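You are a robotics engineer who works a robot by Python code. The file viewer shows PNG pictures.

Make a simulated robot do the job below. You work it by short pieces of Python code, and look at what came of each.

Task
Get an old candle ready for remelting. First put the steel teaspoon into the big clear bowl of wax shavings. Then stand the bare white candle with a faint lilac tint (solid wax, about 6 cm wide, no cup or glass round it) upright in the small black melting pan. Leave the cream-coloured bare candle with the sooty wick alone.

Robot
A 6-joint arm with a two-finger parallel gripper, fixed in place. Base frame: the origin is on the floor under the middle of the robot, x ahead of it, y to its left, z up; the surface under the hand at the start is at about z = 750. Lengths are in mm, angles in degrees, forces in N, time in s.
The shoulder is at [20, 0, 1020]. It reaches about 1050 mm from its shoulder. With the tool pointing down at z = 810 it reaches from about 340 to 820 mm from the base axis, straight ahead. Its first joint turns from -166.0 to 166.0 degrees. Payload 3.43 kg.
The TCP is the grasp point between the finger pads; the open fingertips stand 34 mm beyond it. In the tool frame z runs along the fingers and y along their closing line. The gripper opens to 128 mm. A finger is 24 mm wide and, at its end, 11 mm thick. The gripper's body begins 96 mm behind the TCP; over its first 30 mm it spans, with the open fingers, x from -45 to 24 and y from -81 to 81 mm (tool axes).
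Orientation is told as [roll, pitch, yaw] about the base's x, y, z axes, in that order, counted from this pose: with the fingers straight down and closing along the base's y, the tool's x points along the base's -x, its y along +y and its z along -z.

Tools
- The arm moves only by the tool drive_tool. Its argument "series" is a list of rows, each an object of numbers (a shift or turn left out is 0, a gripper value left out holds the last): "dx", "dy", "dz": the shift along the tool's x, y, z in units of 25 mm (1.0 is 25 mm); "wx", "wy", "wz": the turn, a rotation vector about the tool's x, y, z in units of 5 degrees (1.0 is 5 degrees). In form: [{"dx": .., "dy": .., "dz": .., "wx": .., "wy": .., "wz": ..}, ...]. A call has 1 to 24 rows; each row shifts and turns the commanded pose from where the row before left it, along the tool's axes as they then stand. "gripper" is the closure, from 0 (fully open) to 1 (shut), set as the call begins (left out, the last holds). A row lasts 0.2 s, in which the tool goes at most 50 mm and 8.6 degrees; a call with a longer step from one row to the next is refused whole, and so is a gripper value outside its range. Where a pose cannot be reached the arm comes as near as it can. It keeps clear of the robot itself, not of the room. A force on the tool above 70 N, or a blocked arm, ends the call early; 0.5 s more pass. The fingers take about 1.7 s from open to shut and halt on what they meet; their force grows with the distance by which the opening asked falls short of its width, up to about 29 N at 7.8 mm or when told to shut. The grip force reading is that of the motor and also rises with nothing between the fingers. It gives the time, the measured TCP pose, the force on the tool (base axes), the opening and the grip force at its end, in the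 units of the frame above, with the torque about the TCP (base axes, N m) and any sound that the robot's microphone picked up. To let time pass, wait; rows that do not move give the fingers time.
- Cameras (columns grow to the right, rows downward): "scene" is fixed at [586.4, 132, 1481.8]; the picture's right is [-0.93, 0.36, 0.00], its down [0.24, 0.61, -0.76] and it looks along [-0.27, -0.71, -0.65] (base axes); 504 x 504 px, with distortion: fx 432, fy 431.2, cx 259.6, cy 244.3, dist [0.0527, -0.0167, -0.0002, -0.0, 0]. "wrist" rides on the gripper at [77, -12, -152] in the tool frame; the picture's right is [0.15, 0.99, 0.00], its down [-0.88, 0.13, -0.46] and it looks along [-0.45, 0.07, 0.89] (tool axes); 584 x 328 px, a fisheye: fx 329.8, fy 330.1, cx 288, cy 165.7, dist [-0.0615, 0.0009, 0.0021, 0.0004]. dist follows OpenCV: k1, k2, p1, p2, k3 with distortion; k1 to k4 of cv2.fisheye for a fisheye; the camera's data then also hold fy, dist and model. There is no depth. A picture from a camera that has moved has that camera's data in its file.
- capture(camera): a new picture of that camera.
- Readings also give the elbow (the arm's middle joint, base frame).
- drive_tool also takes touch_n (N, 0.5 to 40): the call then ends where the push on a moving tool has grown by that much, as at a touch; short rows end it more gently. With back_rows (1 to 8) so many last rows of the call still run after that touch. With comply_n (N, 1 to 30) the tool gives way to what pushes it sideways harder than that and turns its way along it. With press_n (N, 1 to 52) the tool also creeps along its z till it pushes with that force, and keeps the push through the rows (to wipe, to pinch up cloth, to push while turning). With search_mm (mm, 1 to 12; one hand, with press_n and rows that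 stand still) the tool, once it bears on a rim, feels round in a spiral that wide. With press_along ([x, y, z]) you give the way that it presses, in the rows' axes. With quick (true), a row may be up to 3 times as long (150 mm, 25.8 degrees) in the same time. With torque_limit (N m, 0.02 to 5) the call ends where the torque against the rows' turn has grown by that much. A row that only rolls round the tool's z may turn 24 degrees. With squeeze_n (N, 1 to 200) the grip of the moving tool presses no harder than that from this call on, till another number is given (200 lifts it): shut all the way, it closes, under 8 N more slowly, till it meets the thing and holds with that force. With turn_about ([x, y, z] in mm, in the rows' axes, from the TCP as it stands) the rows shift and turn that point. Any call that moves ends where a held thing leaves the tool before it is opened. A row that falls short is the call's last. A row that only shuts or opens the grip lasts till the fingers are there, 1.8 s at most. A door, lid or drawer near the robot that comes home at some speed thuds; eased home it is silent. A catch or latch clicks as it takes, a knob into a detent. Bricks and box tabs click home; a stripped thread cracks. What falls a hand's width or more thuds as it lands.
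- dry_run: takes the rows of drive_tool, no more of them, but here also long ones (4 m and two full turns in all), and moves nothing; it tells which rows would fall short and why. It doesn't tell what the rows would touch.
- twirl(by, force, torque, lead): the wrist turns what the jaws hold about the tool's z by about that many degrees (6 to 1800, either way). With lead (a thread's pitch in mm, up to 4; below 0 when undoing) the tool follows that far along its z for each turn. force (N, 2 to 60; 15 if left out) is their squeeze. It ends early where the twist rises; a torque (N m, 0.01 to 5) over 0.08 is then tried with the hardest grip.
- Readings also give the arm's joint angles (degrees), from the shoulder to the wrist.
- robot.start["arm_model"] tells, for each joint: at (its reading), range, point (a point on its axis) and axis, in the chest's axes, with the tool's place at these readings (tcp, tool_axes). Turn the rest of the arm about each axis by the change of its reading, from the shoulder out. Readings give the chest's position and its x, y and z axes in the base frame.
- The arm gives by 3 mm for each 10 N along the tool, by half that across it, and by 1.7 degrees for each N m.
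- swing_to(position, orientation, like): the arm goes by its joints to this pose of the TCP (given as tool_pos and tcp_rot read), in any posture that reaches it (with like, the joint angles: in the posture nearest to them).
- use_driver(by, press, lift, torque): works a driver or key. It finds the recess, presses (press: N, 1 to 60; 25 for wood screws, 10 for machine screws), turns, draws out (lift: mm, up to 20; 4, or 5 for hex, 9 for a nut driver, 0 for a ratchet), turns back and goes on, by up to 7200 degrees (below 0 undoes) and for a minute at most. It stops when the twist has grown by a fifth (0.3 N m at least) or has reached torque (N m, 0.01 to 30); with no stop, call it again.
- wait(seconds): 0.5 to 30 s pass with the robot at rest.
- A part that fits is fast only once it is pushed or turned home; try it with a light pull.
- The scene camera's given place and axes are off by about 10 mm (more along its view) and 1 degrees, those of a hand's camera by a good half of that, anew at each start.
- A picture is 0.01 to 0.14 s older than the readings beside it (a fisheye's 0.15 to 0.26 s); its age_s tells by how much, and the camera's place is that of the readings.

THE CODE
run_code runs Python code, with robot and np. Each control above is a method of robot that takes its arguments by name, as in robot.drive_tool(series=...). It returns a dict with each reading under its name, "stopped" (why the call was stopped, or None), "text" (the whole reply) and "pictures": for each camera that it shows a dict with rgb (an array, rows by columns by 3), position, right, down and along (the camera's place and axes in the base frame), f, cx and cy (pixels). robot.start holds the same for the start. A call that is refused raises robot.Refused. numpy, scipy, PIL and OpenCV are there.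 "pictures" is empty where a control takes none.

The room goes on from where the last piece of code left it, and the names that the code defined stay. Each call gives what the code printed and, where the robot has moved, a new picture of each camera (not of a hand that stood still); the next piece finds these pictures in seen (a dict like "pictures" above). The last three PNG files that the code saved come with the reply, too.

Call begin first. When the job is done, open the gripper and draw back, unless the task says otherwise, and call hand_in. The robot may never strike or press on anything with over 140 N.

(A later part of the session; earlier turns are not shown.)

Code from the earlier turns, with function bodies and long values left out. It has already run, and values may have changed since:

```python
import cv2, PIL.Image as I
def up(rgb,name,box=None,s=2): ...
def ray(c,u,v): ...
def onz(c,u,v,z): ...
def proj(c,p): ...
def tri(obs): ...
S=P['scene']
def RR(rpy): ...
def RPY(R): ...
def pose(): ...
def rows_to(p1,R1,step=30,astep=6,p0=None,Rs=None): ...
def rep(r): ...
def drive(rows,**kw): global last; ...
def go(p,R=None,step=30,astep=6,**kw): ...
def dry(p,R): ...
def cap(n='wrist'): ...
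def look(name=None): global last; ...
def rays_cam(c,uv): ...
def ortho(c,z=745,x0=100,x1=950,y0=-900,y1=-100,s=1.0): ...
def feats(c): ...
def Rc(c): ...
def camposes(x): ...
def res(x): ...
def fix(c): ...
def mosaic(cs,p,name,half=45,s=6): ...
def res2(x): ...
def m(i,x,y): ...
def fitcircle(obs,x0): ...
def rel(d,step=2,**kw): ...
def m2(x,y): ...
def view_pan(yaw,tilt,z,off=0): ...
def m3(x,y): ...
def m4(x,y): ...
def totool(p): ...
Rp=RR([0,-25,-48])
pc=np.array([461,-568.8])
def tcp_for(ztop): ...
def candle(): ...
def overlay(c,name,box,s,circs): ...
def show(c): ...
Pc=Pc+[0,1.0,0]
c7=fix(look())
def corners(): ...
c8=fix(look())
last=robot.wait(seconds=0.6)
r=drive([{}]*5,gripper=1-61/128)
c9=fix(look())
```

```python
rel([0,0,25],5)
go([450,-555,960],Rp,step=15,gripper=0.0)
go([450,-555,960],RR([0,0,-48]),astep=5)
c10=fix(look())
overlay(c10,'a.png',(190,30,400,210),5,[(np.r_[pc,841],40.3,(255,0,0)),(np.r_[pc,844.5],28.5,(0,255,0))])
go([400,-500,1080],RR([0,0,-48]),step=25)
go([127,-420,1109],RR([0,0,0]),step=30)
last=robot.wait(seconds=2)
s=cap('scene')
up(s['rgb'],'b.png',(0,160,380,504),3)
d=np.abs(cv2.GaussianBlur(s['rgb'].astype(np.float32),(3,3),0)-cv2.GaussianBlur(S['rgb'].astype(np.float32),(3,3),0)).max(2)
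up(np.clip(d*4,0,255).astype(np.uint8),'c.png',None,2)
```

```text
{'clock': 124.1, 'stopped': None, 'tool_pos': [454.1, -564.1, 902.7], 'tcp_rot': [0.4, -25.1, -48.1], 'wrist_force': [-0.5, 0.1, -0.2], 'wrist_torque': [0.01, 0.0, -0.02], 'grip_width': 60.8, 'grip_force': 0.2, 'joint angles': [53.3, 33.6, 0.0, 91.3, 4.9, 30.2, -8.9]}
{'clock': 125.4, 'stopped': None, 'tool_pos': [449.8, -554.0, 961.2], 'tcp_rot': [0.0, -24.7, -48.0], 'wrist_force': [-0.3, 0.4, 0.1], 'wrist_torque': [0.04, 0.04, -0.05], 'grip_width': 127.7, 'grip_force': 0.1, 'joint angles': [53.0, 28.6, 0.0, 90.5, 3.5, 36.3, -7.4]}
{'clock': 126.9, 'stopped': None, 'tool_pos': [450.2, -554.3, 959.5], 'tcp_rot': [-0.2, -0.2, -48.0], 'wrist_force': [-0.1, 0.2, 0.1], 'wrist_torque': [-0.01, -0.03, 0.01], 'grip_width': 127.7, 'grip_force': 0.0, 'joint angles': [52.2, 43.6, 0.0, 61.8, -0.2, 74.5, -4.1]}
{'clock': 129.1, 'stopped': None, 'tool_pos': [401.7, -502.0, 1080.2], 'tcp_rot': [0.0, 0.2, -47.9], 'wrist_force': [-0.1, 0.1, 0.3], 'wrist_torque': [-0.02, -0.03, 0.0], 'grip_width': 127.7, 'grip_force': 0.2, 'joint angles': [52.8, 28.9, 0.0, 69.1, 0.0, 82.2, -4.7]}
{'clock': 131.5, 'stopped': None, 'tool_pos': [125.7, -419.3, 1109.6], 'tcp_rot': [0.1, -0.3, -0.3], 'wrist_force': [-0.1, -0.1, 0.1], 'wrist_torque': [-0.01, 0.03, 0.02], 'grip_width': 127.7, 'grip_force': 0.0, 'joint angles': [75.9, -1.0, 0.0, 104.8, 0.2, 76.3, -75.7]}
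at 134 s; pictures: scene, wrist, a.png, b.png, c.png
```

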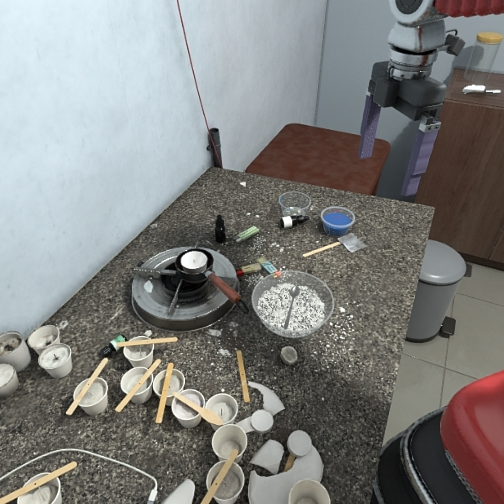

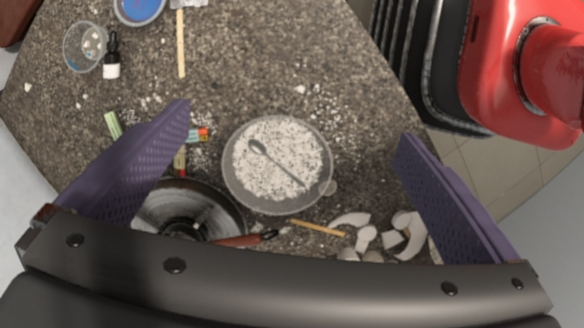

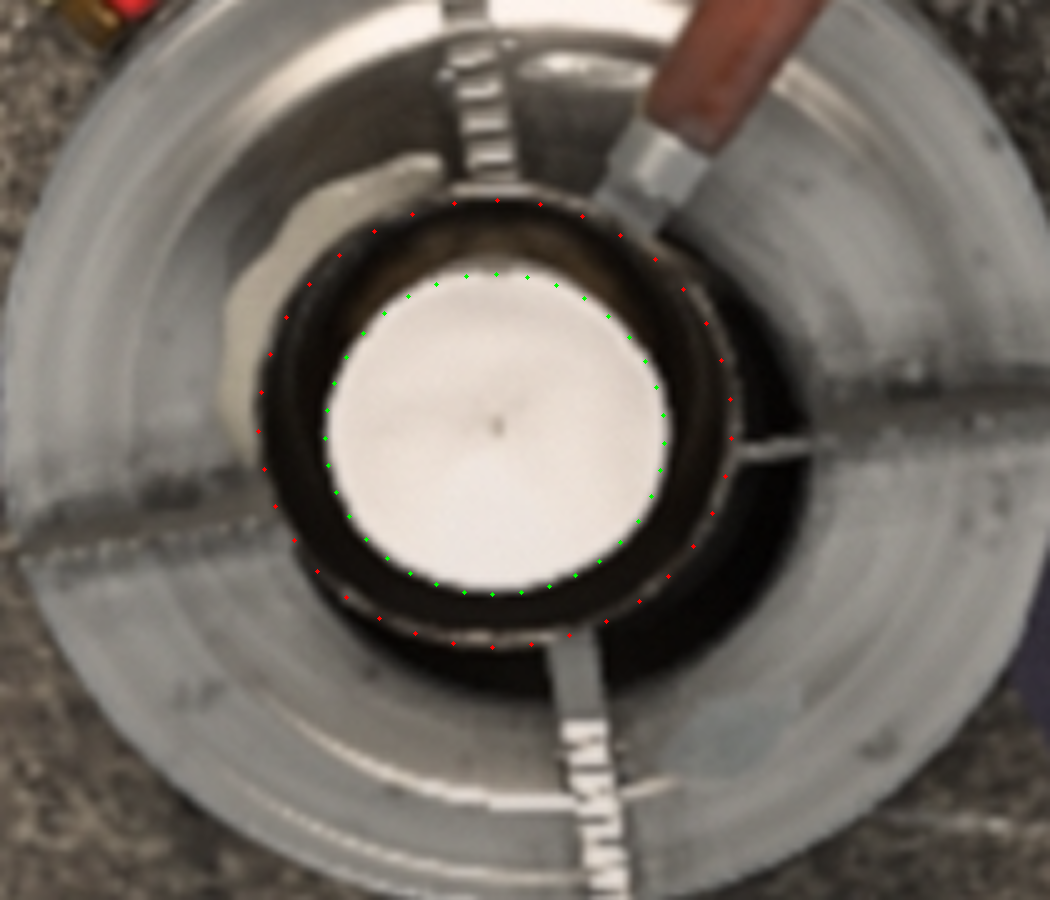

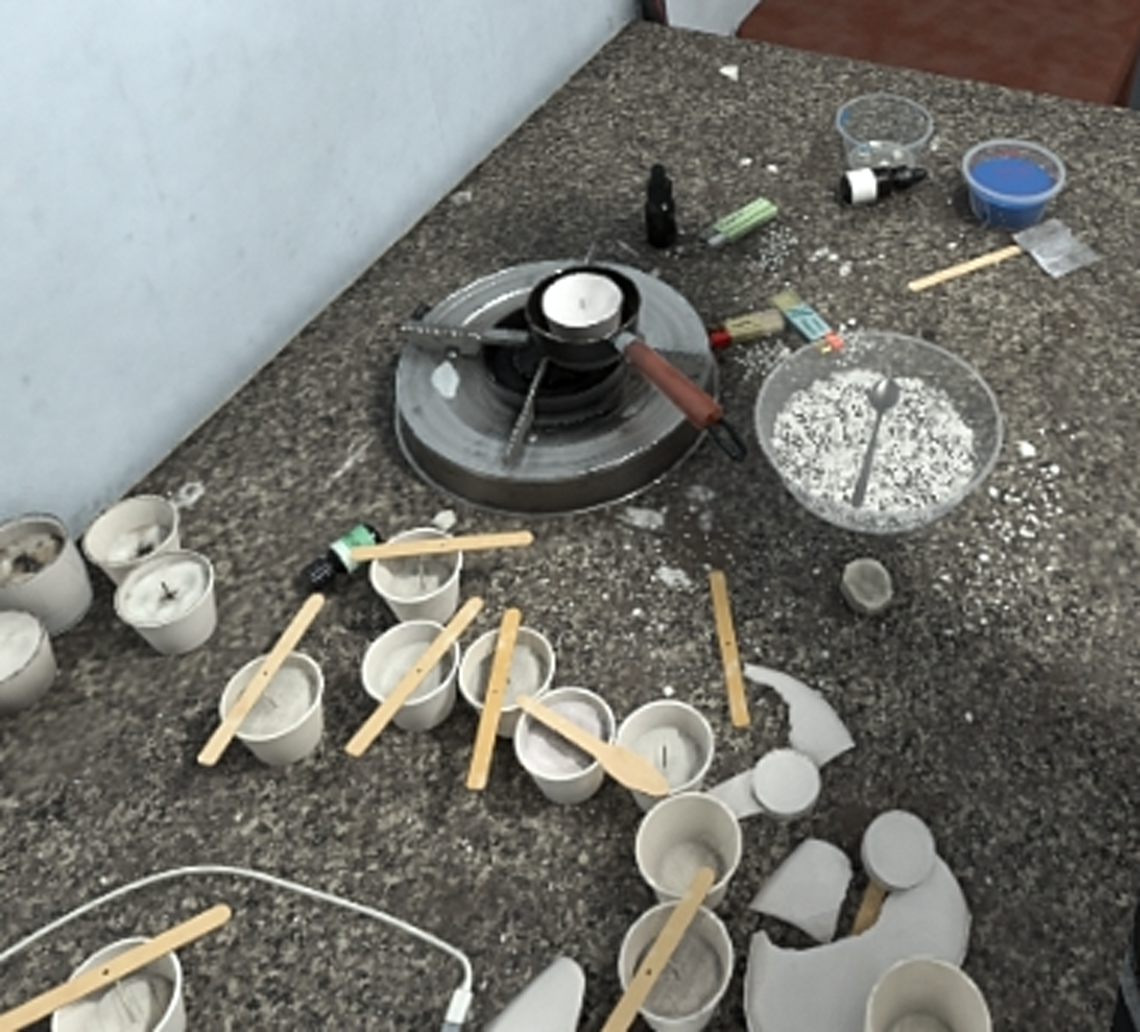

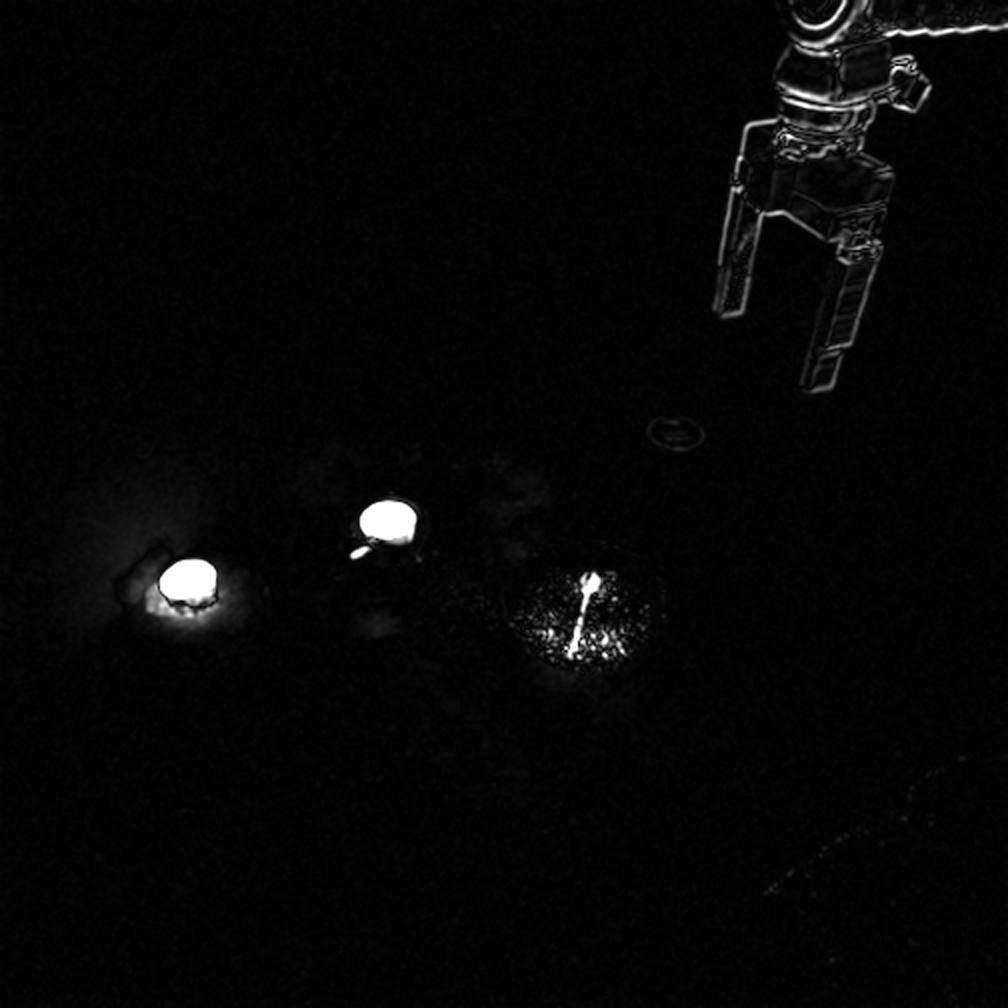

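Request:
hand_in()

```text
Handed in.
```

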